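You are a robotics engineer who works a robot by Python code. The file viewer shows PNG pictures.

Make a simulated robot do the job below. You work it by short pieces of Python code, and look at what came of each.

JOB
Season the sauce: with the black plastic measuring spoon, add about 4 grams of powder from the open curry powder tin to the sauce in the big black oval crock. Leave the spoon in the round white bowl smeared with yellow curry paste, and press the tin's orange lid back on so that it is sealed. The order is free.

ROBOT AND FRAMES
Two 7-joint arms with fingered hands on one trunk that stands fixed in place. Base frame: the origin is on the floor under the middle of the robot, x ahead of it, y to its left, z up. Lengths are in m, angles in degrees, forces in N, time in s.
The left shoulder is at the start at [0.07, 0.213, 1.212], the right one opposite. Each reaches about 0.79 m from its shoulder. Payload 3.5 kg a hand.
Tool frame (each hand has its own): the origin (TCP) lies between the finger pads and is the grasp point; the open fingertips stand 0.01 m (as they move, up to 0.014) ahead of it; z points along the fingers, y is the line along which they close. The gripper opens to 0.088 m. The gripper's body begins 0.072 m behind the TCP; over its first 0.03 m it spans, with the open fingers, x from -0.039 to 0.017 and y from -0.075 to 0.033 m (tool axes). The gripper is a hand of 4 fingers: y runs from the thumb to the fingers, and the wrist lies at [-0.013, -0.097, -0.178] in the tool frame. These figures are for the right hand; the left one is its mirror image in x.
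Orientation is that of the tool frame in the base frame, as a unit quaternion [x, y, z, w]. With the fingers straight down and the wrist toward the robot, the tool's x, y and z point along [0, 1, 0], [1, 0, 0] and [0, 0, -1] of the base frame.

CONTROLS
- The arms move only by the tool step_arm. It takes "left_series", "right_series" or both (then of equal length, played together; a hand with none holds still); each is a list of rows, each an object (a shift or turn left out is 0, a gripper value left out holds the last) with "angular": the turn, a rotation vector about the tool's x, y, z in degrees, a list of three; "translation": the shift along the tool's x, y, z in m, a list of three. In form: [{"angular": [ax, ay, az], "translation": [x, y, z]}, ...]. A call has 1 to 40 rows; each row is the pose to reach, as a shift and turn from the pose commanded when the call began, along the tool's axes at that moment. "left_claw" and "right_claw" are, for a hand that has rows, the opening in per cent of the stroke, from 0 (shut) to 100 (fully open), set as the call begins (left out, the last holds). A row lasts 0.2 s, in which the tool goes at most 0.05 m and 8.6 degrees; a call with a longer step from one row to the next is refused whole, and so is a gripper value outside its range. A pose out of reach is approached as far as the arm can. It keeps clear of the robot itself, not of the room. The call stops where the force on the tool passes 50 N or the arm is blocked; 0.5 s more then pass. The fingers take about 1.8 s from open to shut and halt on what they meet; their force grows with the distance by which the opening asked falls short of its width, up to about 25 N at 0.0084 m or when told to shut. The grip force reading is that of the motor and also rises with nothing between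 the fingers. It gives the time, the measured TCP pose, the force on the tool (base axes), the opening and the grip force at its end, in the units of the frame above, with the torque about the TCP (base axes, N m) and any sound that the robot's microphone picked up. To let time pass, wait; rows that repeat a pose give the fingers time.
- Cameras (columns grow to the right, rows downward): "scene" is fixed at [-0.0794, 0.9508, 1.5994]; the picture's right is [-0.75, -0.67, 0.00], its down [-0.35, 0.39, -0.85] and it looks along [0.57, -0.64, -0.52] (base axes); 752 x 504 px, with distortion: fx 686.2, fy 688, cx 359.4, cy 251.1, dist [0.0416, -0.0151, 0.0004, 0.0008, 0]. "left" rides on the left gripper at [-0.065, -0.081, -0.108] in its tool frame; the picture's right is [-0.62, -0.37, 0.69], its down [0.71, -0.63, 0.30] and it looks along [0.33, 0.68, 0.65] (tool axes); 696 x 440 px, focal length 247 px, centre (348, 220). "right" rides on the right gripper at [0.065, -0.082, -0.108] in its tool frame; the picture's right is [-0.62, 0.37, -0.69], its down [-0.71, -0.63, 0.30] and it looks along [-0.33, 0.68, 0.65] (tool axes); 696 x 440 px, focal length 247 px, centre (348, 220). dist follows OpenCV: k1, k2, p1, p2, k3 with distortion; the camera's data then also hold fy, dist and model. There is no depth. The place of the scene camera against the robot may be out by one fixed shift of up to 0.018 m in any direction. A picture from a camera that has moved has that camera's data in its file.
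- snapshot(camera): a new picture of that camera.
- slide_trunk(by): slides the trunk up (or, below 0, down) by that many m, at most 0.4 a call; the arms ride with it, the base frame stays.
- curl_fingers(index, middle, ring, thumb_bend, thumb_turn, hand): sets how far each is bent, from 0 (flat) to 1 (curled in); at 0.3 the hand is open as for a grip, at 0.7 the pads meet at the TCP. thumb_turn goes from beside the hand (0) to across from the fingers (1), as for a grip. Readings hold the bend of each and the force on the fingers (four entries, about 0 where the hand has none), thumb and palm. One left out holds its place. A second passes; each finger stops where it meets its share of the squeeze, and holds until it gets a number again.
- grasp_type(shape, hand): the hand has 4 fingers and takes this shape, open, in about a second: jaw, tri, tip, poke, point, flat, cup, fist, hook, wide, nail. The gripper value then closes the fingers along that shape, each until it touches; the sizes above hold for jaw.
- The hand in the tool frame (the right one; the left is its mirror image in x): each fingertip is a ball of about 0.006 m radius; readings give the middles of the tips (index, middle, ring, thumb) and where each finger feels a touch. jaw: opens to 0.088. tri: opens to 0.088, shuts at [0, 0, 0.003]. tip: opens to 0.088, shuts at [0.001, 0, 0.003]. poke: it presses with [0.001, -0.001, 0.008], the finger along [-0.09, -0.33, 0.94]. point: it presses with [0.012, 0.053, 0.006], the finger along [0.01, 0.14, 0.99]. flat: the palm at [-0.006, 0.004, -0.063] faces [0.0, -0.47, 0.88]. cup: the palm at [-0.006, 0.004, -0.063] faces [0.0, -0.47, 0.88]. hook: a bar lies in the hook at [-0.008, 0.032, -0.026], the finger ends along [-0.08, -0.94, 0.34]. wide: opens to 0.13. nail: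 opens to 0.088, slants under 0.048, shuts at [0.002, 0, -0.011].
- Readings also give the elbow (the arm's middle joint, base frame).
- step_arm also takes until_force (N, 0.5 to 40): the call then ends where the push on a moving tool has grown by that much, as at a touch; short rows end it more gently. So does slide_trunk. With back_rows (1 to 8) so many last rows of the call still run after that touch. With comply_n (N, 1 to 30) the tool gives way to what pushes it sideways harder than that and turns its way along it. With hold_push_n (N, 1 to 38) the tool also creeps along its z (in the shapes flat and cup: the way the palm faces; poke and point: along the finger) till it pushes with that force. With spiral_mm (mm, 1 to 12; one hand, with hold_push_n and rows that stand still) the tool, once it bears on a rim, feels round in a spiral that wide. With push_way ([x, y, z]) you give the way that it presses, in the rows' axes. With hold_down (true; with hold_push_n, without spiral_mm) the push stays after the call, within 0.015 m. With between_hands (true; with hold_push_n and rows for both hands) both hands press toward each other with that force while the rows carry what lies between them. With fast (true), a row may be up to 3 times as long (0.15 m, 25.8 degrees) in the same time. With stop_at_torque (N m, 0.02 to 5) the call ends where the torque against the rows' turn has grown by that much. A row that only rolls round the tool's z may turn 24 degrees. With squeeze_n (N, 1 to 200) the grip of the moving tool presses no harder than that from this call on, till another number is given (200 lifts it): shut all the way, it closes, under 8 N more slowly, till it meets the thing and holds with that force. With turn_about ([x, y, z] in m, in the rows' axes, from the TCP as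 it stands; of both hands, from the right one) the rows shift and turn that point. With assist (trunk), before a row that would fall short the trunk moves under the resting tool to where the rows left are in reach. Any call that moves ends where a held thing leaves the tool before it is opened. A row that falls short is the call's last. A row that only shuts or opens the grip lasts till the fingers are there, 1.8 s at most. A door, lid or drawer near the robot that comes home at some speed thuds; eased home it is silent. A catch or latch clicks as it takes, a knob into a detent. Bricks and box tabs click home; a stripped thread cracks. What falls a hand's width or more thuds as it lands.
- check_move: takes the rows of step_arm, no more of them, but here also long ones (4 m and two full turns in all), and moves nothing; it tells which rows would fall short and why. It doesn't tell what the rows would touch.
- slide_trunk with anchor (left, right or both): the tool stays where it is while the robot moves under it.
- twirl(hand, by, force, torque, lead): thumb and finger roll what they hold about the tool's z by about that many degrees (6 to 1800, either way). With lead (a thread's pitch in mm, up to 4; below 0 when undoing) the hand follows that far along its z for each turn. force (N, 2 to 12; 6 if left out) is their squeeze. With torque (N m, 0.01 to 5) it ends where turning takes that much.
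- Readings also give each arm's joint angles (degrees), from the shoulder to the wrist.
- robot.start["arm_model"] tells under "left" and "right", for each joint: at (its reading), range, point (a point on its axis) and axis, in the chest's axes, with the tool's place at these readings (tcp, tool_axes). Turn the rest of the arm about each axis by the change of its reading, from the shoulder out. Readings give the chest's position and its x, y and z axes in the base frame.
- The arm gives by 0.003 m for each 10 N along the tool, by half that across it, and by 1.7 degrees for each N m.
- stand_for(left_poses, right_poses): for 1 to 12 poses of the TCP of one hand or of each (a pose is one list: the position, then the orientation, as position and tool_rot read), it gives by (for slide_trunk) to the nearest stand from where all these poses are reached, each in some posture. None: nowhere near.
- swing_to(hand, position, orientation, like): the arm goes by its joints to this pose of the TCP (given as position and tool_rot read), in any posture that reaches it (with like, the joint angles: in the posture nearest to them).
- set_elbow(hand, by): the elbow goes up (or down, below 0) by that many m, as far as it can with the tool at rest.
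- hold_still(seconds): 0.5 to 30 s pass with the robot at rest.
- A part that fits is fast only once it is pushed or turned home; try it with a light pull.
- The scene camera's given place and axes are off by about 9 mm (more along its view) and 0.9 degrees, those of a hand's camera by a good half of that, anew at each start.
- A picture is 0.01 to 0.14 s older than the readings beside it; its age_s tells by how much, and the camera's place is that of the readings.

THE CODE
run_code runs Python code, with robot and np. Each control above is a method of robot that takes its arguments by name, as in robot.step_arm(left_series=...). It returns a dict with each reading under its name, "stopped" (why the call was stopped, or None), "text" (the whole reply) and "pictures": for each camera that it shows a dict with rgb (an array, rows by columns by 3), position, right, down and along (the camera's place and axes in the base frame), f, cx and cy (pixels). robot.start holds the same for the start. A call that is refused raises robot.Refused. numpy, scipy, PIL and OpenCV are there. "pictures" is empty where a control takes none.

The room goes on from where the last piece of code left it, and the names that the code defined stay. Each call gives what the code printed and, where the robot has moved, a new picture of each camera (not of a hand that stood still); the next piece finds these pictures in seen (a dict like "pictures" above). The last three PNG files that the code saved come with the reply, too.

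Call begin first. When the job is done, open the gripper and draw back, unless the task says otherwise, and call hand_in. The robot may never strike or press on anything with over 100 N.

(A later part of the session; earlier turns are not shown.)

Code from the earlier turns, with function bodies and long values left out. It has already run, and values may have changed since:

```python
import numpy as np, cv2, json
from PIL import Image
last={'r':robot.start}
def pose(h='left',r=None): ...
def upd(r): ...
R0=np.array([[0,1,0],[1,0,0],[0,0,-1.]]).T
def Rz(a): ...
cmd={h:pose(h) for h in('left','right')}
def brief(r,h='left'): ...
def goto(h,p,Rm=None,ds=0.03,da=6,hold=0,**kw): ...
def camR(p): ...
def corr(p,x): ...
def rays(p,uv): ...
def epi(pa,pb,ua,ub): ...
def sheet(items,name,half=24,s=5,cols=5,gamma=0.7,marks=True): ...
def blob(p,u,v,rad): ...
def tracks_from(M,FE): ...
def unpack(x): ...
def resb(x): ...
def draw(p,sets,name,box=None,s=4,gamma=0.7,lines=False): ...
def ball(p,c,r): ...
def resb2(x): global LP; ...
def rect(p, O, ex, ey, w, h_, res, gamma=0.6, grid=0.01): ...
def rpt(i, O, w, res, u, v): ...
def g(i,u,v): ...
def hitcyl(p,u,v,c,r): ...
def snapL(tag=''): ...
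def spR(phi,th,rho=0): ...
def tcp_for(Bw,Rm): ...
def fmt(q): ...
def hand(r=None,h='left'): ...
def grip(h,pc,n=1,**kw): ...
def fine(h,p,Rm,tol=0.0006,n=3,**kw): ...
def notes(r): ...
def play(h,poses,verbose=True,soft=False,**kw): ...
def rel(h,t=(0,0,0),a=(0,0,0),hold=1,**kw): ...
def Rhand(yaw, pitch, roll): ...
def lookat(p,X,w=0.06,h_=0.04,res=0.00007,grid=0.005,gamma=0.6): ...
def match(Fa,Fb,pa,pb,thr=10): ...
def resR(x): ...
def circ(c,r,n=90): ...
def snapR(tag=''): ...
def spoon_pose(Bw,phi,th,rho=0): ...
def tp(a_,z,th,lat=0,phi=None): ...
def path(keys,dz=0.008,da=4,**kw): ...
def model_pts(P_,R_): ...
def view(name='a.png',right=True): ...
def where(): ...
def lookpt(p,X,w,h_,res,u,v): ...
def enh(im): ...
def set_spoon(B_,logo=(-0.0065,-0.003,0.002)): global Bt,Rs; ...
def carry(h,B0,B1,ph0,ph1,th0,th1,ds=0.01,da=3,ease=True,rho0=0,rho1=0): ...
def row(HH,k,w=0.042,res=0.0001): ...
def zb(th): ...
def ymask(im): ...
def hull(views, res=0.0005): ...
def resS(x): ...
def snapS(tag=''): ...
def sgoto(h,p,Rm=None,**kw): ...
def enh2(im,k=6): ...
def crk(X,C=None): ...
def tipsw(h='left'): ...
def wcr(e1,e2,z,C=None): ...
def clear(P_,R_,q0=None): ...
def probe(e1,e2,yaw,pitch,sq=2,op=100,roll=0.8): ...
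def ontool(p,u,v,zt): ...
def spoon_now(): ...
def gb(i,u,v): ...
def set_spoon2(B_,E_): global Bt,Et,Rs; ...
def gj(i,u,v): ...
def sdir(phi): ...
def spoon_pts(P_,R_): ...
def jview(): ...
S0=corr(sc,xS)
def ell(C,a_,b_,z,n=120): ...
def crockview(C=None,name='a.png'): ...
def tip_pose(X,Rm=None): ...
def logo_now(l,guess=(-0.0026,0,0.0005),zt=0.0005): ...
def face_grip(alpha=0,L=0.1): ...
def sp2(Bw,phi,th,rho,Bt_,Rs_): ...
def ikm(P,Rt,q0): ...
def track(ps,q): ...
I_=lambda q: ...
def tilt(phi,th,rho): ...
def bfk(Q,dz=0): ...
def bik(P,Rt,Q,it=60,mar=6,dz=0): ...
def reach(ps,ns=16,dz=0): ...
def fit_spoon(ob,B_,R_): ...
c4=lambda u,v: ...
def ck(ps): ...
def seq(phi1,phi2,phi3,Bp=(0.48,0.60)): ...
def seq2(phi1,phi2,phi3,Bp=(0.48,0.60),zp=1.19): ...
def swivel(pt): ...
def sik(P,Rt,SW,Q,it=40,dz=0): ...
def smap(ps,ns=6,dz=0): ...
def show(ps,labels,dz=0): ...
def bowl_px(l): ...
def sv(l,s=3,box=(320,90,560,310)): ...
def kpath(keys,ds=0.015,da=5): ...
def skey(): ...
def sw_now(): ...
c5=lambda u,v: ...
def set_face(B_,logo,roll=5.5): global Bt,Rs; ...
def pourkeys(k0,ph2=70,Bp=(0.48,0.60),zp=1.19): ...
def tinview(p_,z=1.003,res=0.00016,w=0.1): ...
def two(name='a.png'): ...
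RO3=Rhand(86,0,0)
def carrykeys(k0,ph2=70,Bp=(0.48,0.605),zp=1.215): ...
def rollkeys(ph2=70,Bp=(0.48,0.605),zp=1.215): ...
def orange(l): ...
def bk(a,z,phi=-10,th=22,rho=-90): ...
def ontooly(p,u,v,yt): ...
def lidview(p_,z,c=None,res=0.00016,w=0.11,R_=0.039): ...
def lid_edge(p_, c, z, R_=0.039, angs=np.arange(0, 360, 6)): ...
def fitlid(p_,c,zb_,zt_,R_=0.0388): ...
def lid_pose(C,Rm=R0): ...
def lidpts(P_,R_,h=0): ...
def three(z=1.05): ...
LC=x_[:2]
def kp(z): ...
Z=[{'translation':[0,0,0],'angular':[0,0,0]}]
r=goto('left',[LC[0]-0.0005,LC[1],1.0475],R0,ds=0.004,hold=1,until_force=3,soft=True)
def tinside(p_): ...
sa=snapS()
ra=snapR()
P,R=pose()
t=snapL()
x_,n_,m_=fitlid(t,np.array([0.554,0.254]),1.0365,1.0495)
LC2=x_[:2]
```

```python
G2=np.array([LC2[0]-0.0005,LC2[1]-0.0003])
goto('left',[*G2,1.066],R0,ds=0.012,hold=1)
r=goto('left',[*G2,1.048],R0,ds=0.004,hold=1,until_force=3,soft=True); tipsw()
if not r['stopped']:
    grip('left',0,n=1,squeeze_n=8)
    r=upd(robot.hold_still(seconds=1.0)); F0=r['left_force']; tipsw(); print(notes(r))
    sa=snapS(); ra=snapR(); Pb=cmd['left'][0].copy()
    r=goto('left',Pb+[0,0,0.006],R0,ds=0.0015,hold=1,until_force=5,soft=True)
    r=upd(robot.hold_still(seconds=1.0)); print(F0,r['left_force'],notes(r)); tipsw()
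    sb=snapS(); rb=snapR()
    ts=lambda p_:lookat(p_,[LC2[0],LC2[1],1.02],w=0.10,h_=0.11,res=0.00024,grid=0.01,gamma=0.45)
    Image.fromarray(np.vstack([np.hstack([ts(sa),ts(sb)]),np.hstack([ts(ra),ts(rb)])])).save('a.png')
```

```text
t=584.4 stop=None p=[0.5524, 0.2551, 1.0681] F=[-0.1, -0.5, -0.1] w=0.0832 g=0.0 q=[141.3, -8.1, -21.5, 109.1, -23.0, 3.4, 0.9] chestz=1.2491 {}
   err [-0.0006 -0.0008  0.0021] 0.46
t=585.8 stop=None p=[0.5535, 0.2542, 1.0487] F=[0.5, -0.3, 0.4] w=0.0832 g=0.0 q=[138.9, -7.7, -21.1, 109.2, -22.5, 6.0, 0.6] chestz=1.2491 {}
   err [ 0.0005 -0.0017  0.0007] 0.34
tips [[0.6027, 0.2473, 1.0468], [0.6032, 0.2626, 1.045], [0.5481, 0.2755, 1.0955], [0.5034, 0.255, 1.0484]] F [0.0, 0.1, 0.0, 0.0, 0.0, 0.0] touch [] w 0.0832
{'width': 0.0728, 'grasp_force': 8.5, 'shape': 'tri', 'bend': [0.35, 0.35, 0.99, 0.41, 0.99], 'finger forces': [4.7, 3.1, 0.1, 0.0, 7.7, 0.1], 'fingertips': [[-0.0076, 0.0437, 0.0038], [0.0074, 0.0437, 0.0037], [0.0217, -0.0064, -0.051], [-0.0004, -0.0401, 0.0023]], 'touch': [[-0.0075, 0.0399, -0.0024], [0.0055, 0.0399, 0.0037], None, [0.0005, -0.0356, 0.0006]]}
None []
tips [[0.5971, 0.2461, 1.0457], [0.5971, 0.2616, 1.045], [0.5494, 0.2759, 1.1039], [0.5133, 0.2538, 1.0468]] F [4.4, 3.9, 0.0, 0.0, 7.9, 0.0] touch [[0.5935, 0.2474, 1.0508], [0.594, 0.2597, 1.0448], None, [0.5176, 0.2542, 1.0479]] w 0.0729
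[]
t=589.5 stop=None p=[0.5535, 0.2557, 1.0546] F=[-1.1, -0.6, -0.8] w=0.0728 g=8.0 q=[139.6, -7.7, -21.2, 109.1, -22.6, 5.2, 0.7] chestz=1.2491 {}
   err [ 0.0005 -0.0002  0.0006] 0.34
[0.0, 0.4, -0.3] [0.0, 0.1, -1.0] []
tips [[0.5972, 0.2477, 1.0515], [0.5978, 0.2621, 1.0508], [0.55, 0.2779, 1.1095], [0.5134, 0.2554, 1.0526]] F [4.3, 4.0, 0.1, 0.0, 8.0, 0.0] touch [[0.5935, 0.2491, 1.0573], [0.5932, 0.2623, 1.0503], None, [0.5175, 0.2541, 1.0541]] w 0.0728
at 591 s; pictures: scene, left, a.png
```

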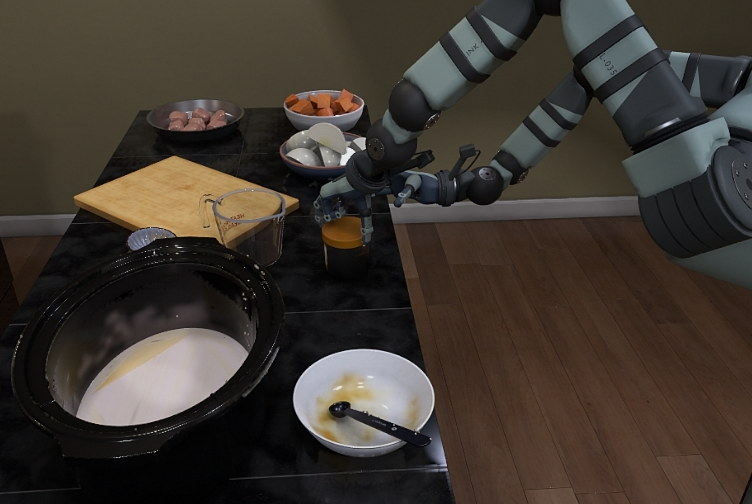

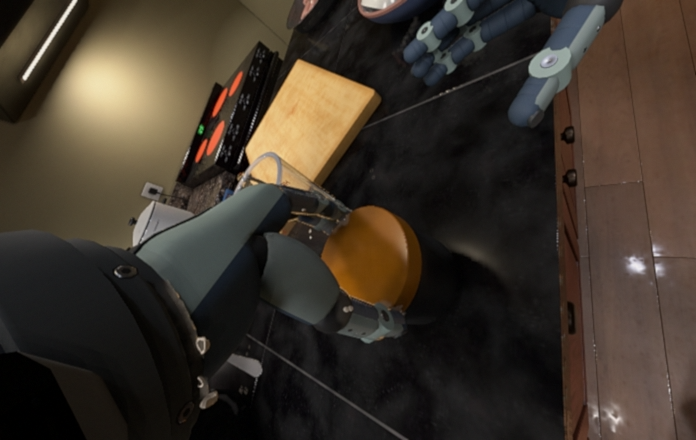

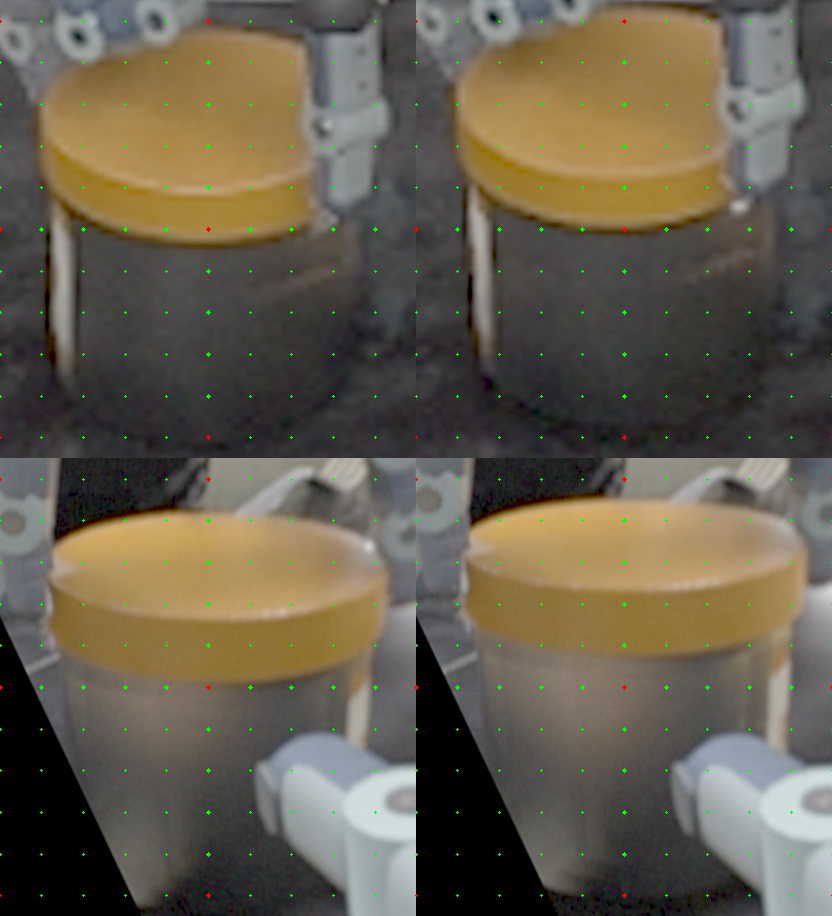

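```python
Pn=cmd['left'][0]+[-0.008,-0.002,0]
goto('left',Pn,R0,ds=0.002,hold=1)
r=goto('left',Pn+[0,0,-0.009],R0,ds=0.001,until_force=3,soft=True); print(notes(r))
r=upd(robot.hold_still(seconds=0.6)); print(r['left_force'],notes(r))
grip('left',100,n=2)
P,R=pose(); cmd['left']=(P,R)
r=goto('left',P+[0,0,0.022],R0,ds=0.005,until_force=3,soft=True)
r=goto('left',P+[0,0,0.07],R0,ds=0.02,hold=1)
t=snapL(); x_,n_,m_=fitlid(t,np.array([0.547,0.254]),1.0365,1.0495); print(x_,n_,m_)
t8,rr,s=three(1.04)
```

```text
t=591.8 stop=None p=[0.5461, 0.2532, 1.0537] F=[-0.2, -0.3, -1.1] w=0.0728 g=8.0 q=[140.5, -8.2, -21.1, 111.2, -22.7, 6.3, 0.3] chestz=1.2491 {}
   err [ 0.0011 -0.0007 -0.0003] 0.34
  NOTE ["stopped in row 9 (left hand): the force on the tool changed by as much as was asked; the commanded pose now lies on the row's line, as far along as the tool got"]
  !! off 0.0045 0.34 stopped in row 9 (left hand): the force on the tool changed by as much as was asked; the commanded pose now lies on the row's line, as far along as the tool got
t=594.1 stop=stopped in row 9 (left hand): the force on the tool changed by as much as was asked; the commanded pose now lies on the row's line, as far along as the tool got p=[0.5453, 0.2539, 1.0495] F=[-0.2, -0.3, 0.8] w=0.0712 g=7.9 q=[139.8, -8.1, -20.9, 111.2, -22.5, 6.9, 0.3] chestz=1.2491 {}
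["stopped in row 9 (left hand): the force on the tool changed by as much as was asked; the commanded pose now lies on the row's line, as far along as the tool got"]
[-0.7, -0.8, -0.1] []
{'width': 0.0815, 'grasp_force': 0.1, 'shape': 'tri', 'bend': [0.3, 0.3, 0.95, 0.35, 0.98], 'finger forces': [0.0, 0.1, 0.0, 0.1, 0.0, 0.0], 'fingertips': [[-0.007, 0.0491, 0.0023], [0.0072, 0.0493, 0.003], [0.0213, -0.0059, -0.047], [0.0003, -0.0501, 0.0007]]}
None []
t=598.1 stop=None p=[0.5458, 0.2527, 1.0712] F=[0.6, -0.1, -0.9] w=0.0797 g=0.1 q=[143.0, -8.7, -21.3, 111.2, -22.7, 3.7, 0.5] chestz=1.2491 {}
   err [ 0.0005 -0.0015 -0.0001] 0.23
t=599.3 stop=None p=[0.546, 0.2524, 1.1206] F=[0.0, 0.4, 0.8] w=0.0797 g=0.1 q=[149.6, -9.4, -21.9, 110.1, -23.7, -4.0, 1.4] chestz=1.2491 {}
   err [ 0.0007 -0.0018  0.0013] 0.23
[0.5452 0.2516 0.0385] 103 0.00012983331007049292
at 600 s; pictures: scene, left, a.png, b.png
```

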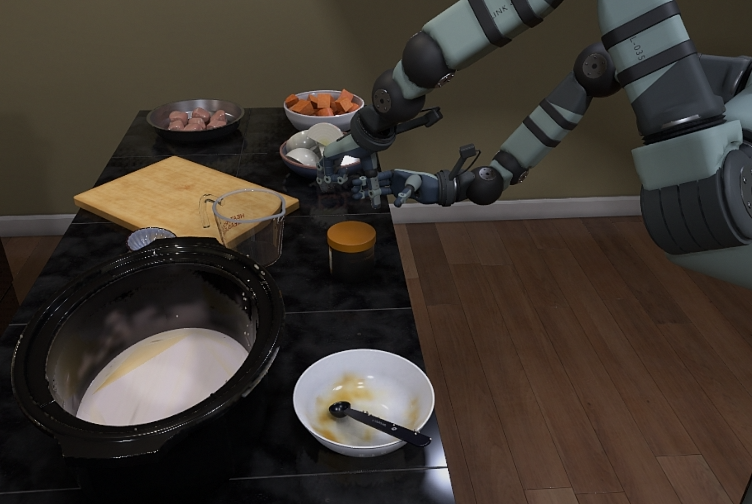

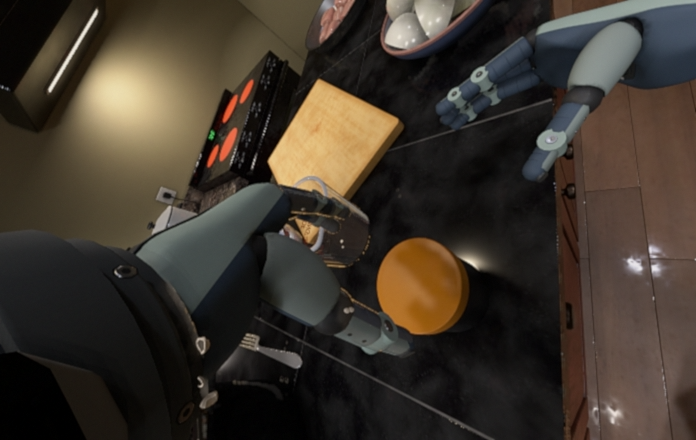

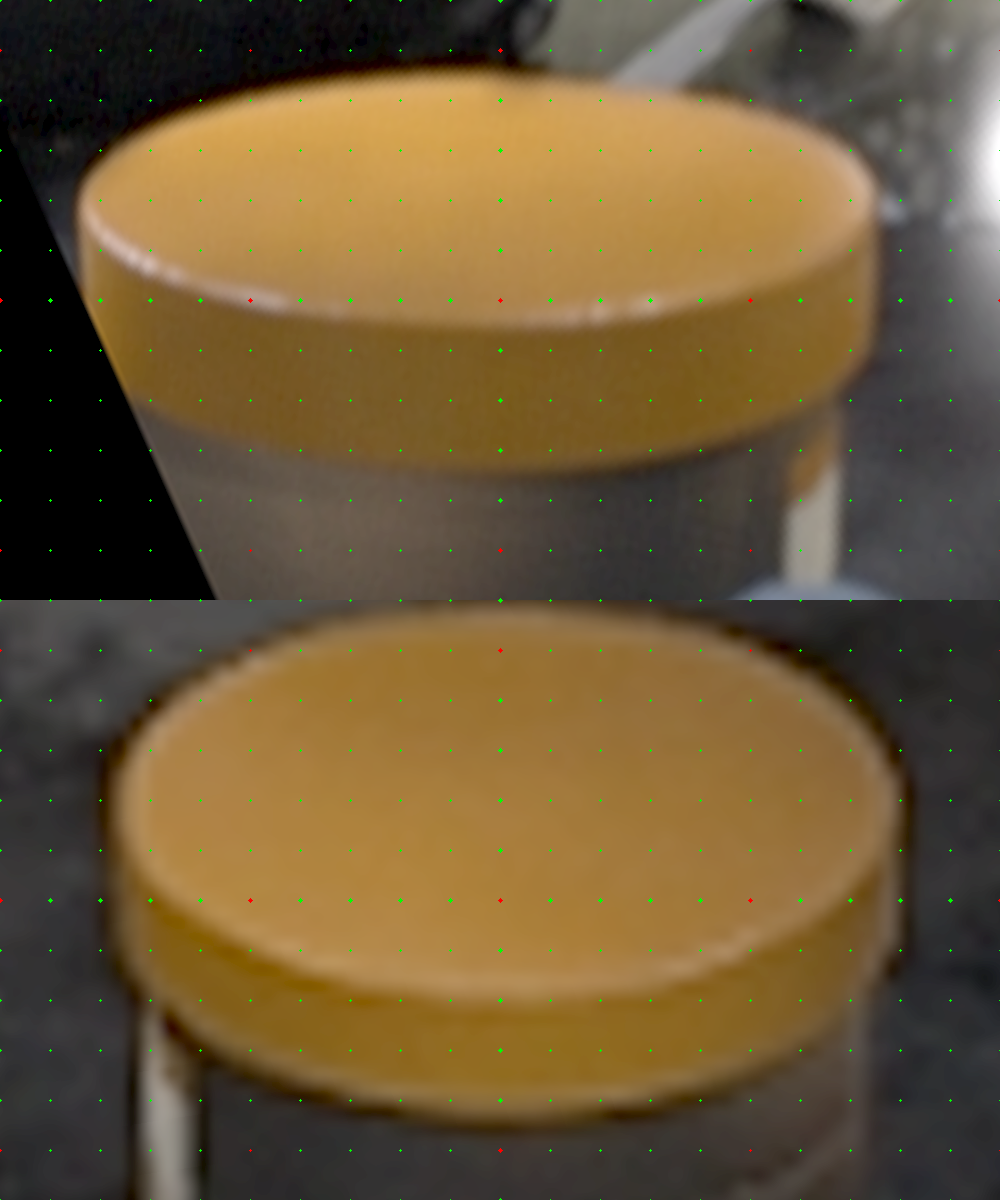

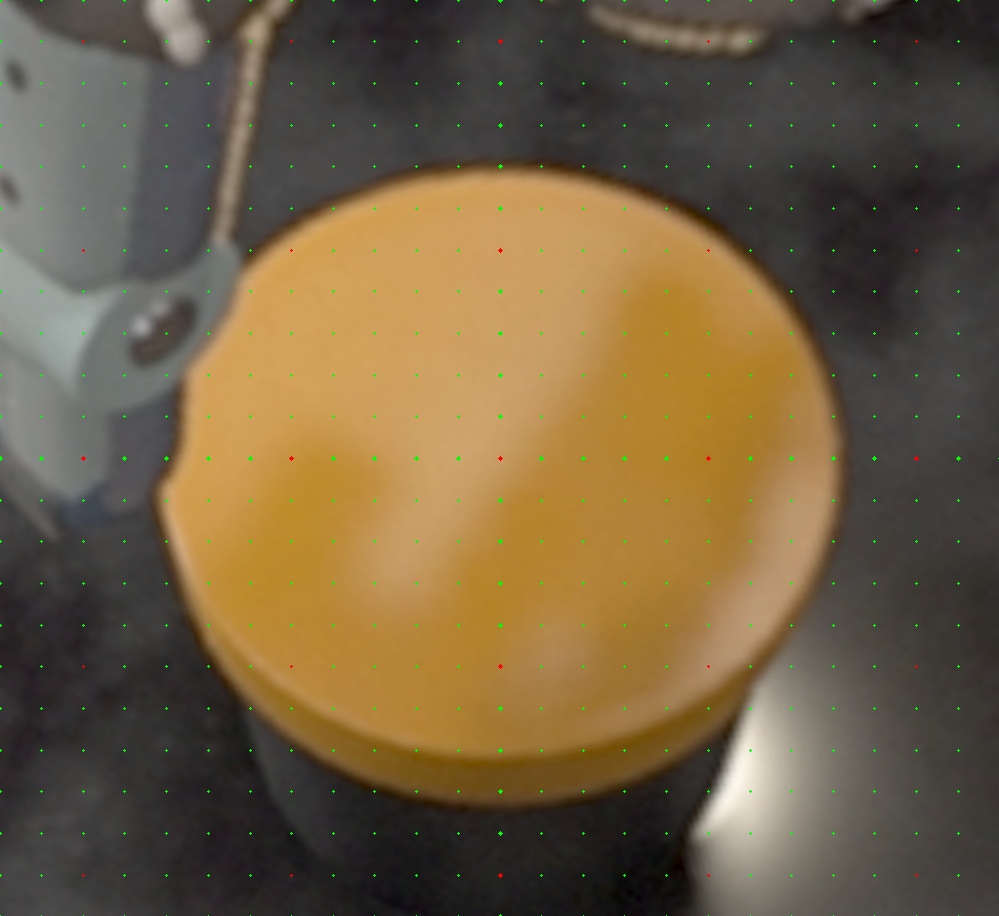

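```python
cmd['right']=pose('right')
goto('right',cmd['right'][0]+[-0.03,-0.05,0.08],RO3,ds=0.025)
goto('right',[0.42,-0.08,1.18],Rhand(45,0,0),ds=0.03,hold=1)
goto('left',[0.56,0.33,1.24],Rz(25)@R0,ds=0.03,hold=2)
lf=snapL()
Image.fromarray(rect(lf,[0.60,0.45,0.982],[1,0,0],[0,1,0],0.6,0.6,0.0006,grid=0.05,gamma=0.55)).save('b.png')
goto('left',[0.40,0.27,1.24],R0,ds=0.03,hold=2)
s=snapS()
s0=S0['rgb'] if 'rgb' in S0 else S0['scene']['rgb']
g=lambda im:cv2.resize(((im[80:504,0:470]/255.)**0.7*255).astype(np.uint8),None,fx=1.7,fy=1.7,interpolation=cv2.INTER_CUBIC)
Image.fromarray(np.hstack([g(s0),g(s['rgb'])])).save('a.png')
hand(); hand(h='right')
```

```text
t=603.1 stop=None p=[0.5645, 0.082, 1.1409] F=[-1.0, 0.8, -0.1] w=0.0879 g=0.1 q=[112.4, 5.5, 19.0, 96.5, -57.6, 35.8, 20.0] chestz=1.2491 {}
   err [-0.0008 -0.0005  0.0014] 0.09
  NOTE ['right hand out of reach, approached as far as the arm can: row 7 (row 7: joint 4, 5 at its end (1 is at the shoulder); short by 0.028 m and 5.0 degrees)']
  !! off 0.0554 10.16 None
t=606.0 stop=None p=[0.4553, -0.0383, 1.1708] F=[0.3, -0.2, 0.3] w=0.0879 g=0.1 q=[46.6, 33.4, 91.1, 144.3, -85.2, 49.8, -101.1] chestz=1.2469 {}
Traceback (most recent call last):
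  File "code158", line 4, in <module>
    goto('right',[0.42,-0.08,1.18],Rhand(45,0,0),ds=0.03,hold=1)
    ~~~~^^^^^^^^^^^^^^^^^^^^^^^^^^^^^^^^^^^^^^^^^^^^^^^^^^^^^^^^
  File "code4", line 59, in goto
    return play(h,ps,**kw)
  File "code27", line 15, in play
    if not soft: raise Short()
                 ^^^^^^^^^^^^^
Short
at 606 s; pictures: scene, right
```

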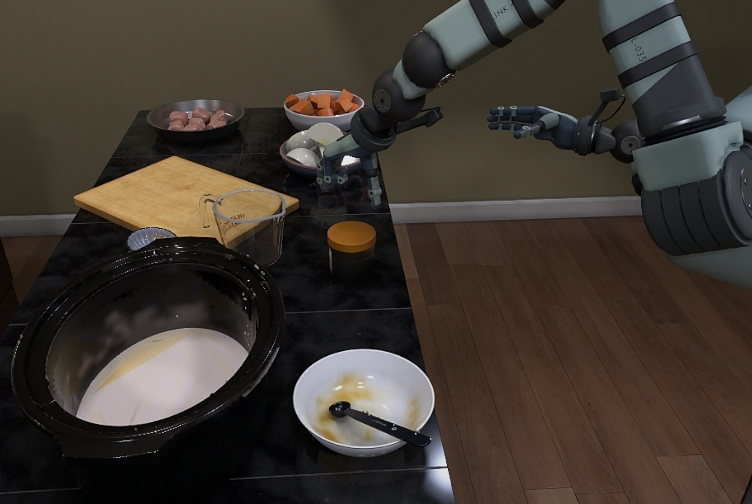

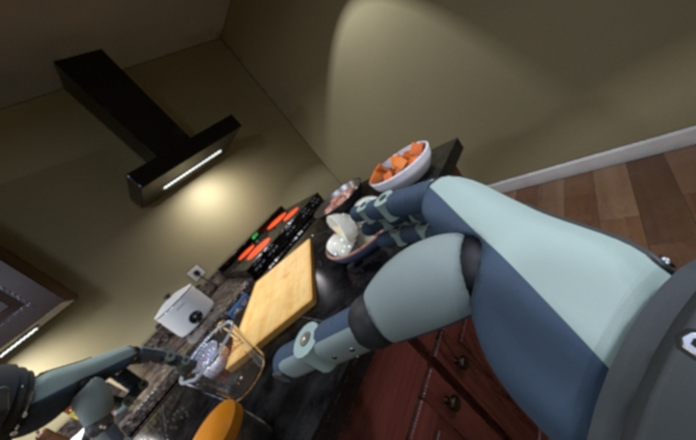

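```python
print(last['r']['right_elbow'], last['r']['right_force'])
cmd['left']=pose('left')
print(ck([([0.56,0.33,1.24],Rz(25)@R0),([0.45,0.30,1.24],R0)]))
goto('left',[0.56,0.33,1.24],Rz(25)@R0,ds=0.03,hold=2,soft=True)
lf=snapL()
Image.fromarray(rect(lf,[0.60,0.45,0.982],[1,0,0],[0,1,0],0.6,0.6,0.0006,grid=0.05,gamma=0.55)).save('b.png')
goto('left',[0.45,0.30,1.24],R0,ds=0.03,hold=2,soft=True)
s=snapS()
s0=S0['rgb'] if 'rgb' in S0 else S0['scene']['rgb']
g=lambda im:cv2.resize(((im[80:504,0:470]/255.)**0.7*255).astype(np.uint8),None,fx=1.7,fy=1.7,interpolation=cv2.INTER_CUBIC)
Image.fromarray(np.hstack([g(s0),g(s['rgb'])])).save('a.png')
hand(); hand(h='right')
```

```text
[0.2601, -0.348, 1.0672] [0.3, -0.2, 0.3]
every row is in reach
t=610.3 stop=None p=[0.5601, 0.3316, 1.2357] F=[-0.9, -0.6, 0.5] w=0.0797 g=0.1 q=[156.8, -8.6, -27.8, 96.2, -14.9, -27.0, 19.3] chestz=1.2469 {}
   err [ 0.0001  0.0016 -0.0043] 0.23
t=613.0 stop=None p=[0.4499, 0.3021, 1.2384] F=[0.2, -0.4, 0.0] w=0.0797 g=0.0 q=[170.3, -13.3, -39.8, 119.6, -38.8, -20.5, -6.9] chestz=1.2494 {}
   err [-0.0001  0.0021 -0.0016] 0.28
{'width': 0.0797, 'grasp_force': 0.0, 'shape': 'tri', 'bend': [0.31, 0.3, 0.95, 0.35, 0.97], 'finger forces': [0.1, 0.1, 0.0, 0.0, 0.0, 0.0], 'fingertips': [[-0.0071, 0.0494, 0.002], [0.0072, 0.0493, 0.003], [0.0213, -0.0059, -0.047], [0.0003, -0.0501, 0.0007]]}
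{'width': 0.0879, 'grasp_force': 0.0, 'shape': 'jaw', 'bend': [0.3, 0.3, 0.3, 0.3, 0.97], 'finger forces': [0.0, 0.0, 0.0, 0.1, 0.0, 0.0], 'fingertips': [[0.0054, 0.0499, 0.0023], [-0.0087, 0.0495, 0.0029], [-0.0229, 0.0495, 0.0003], [-0.0004, -0.0504, 0.0003]]}
at 613 s; pictures: scene, left, b.png, a.png
```

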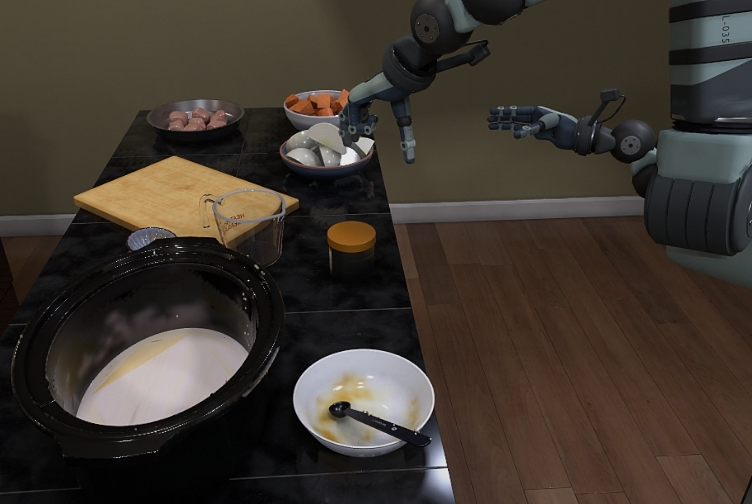

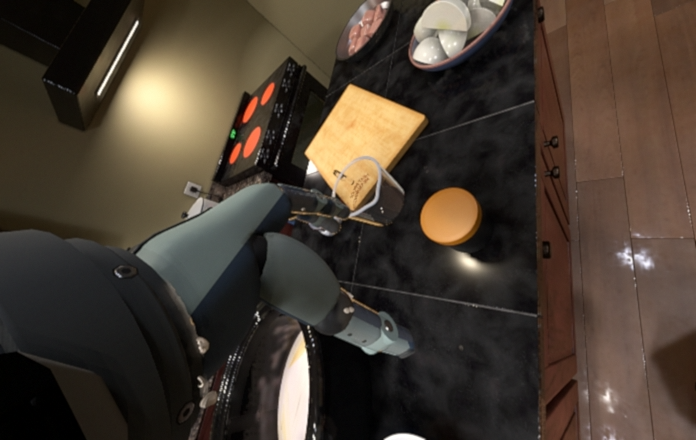

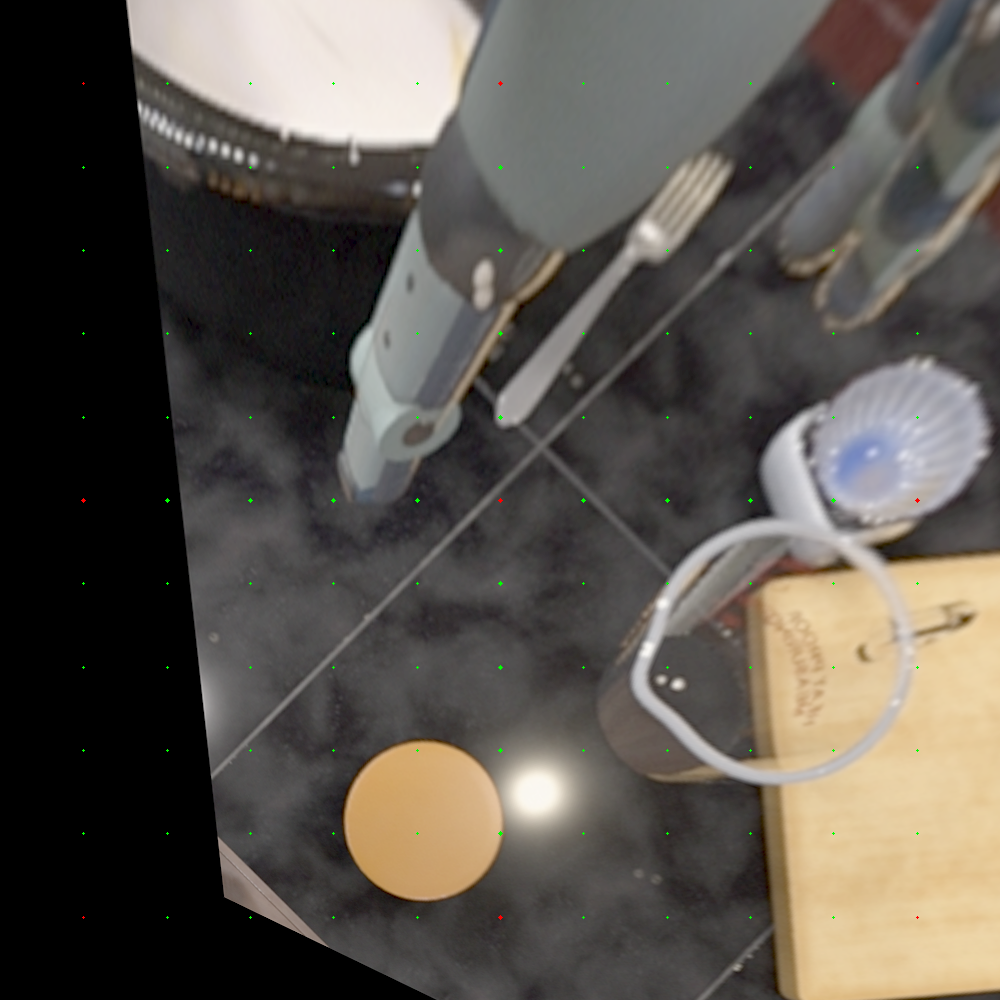

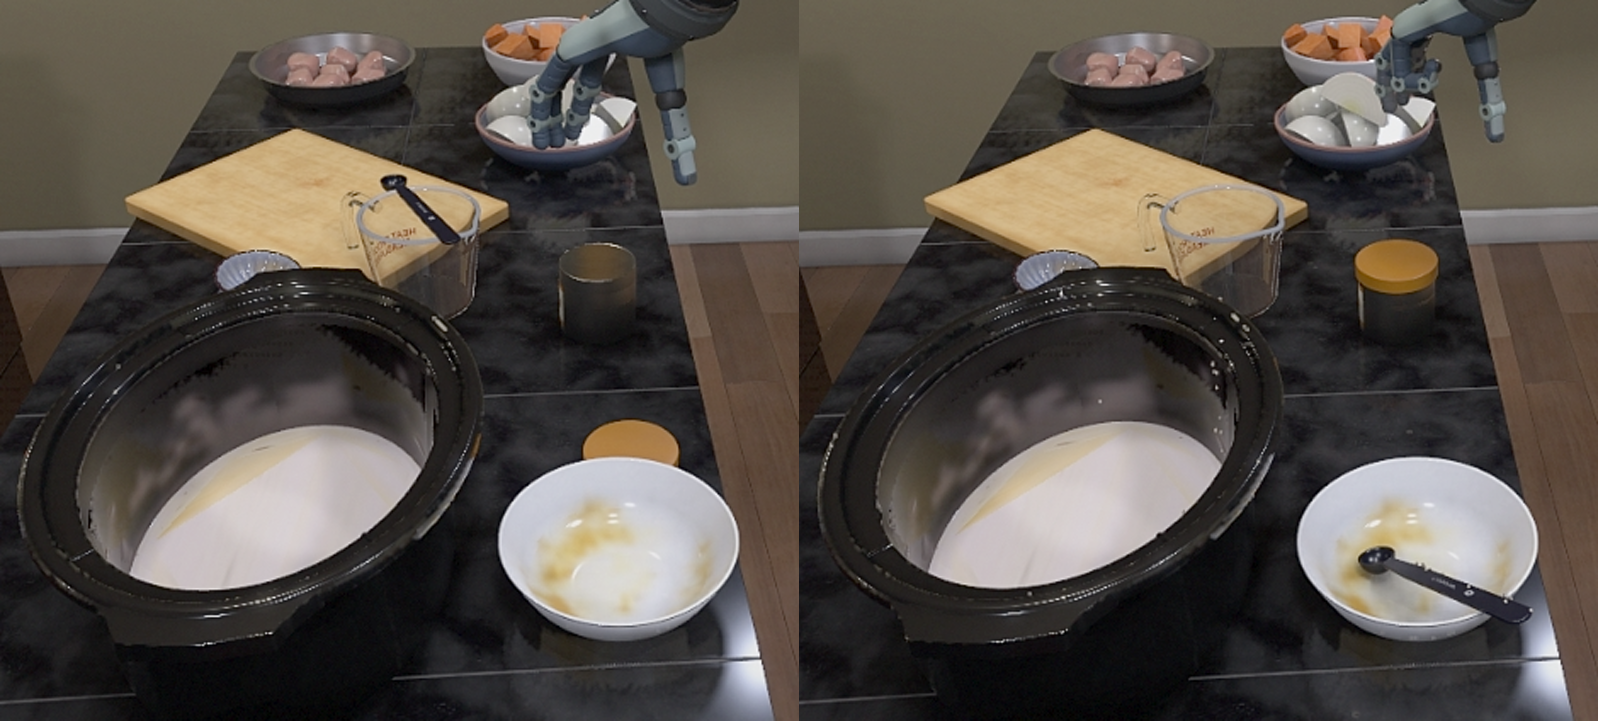

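Request:
hand_in()

```text
Handed in.
```

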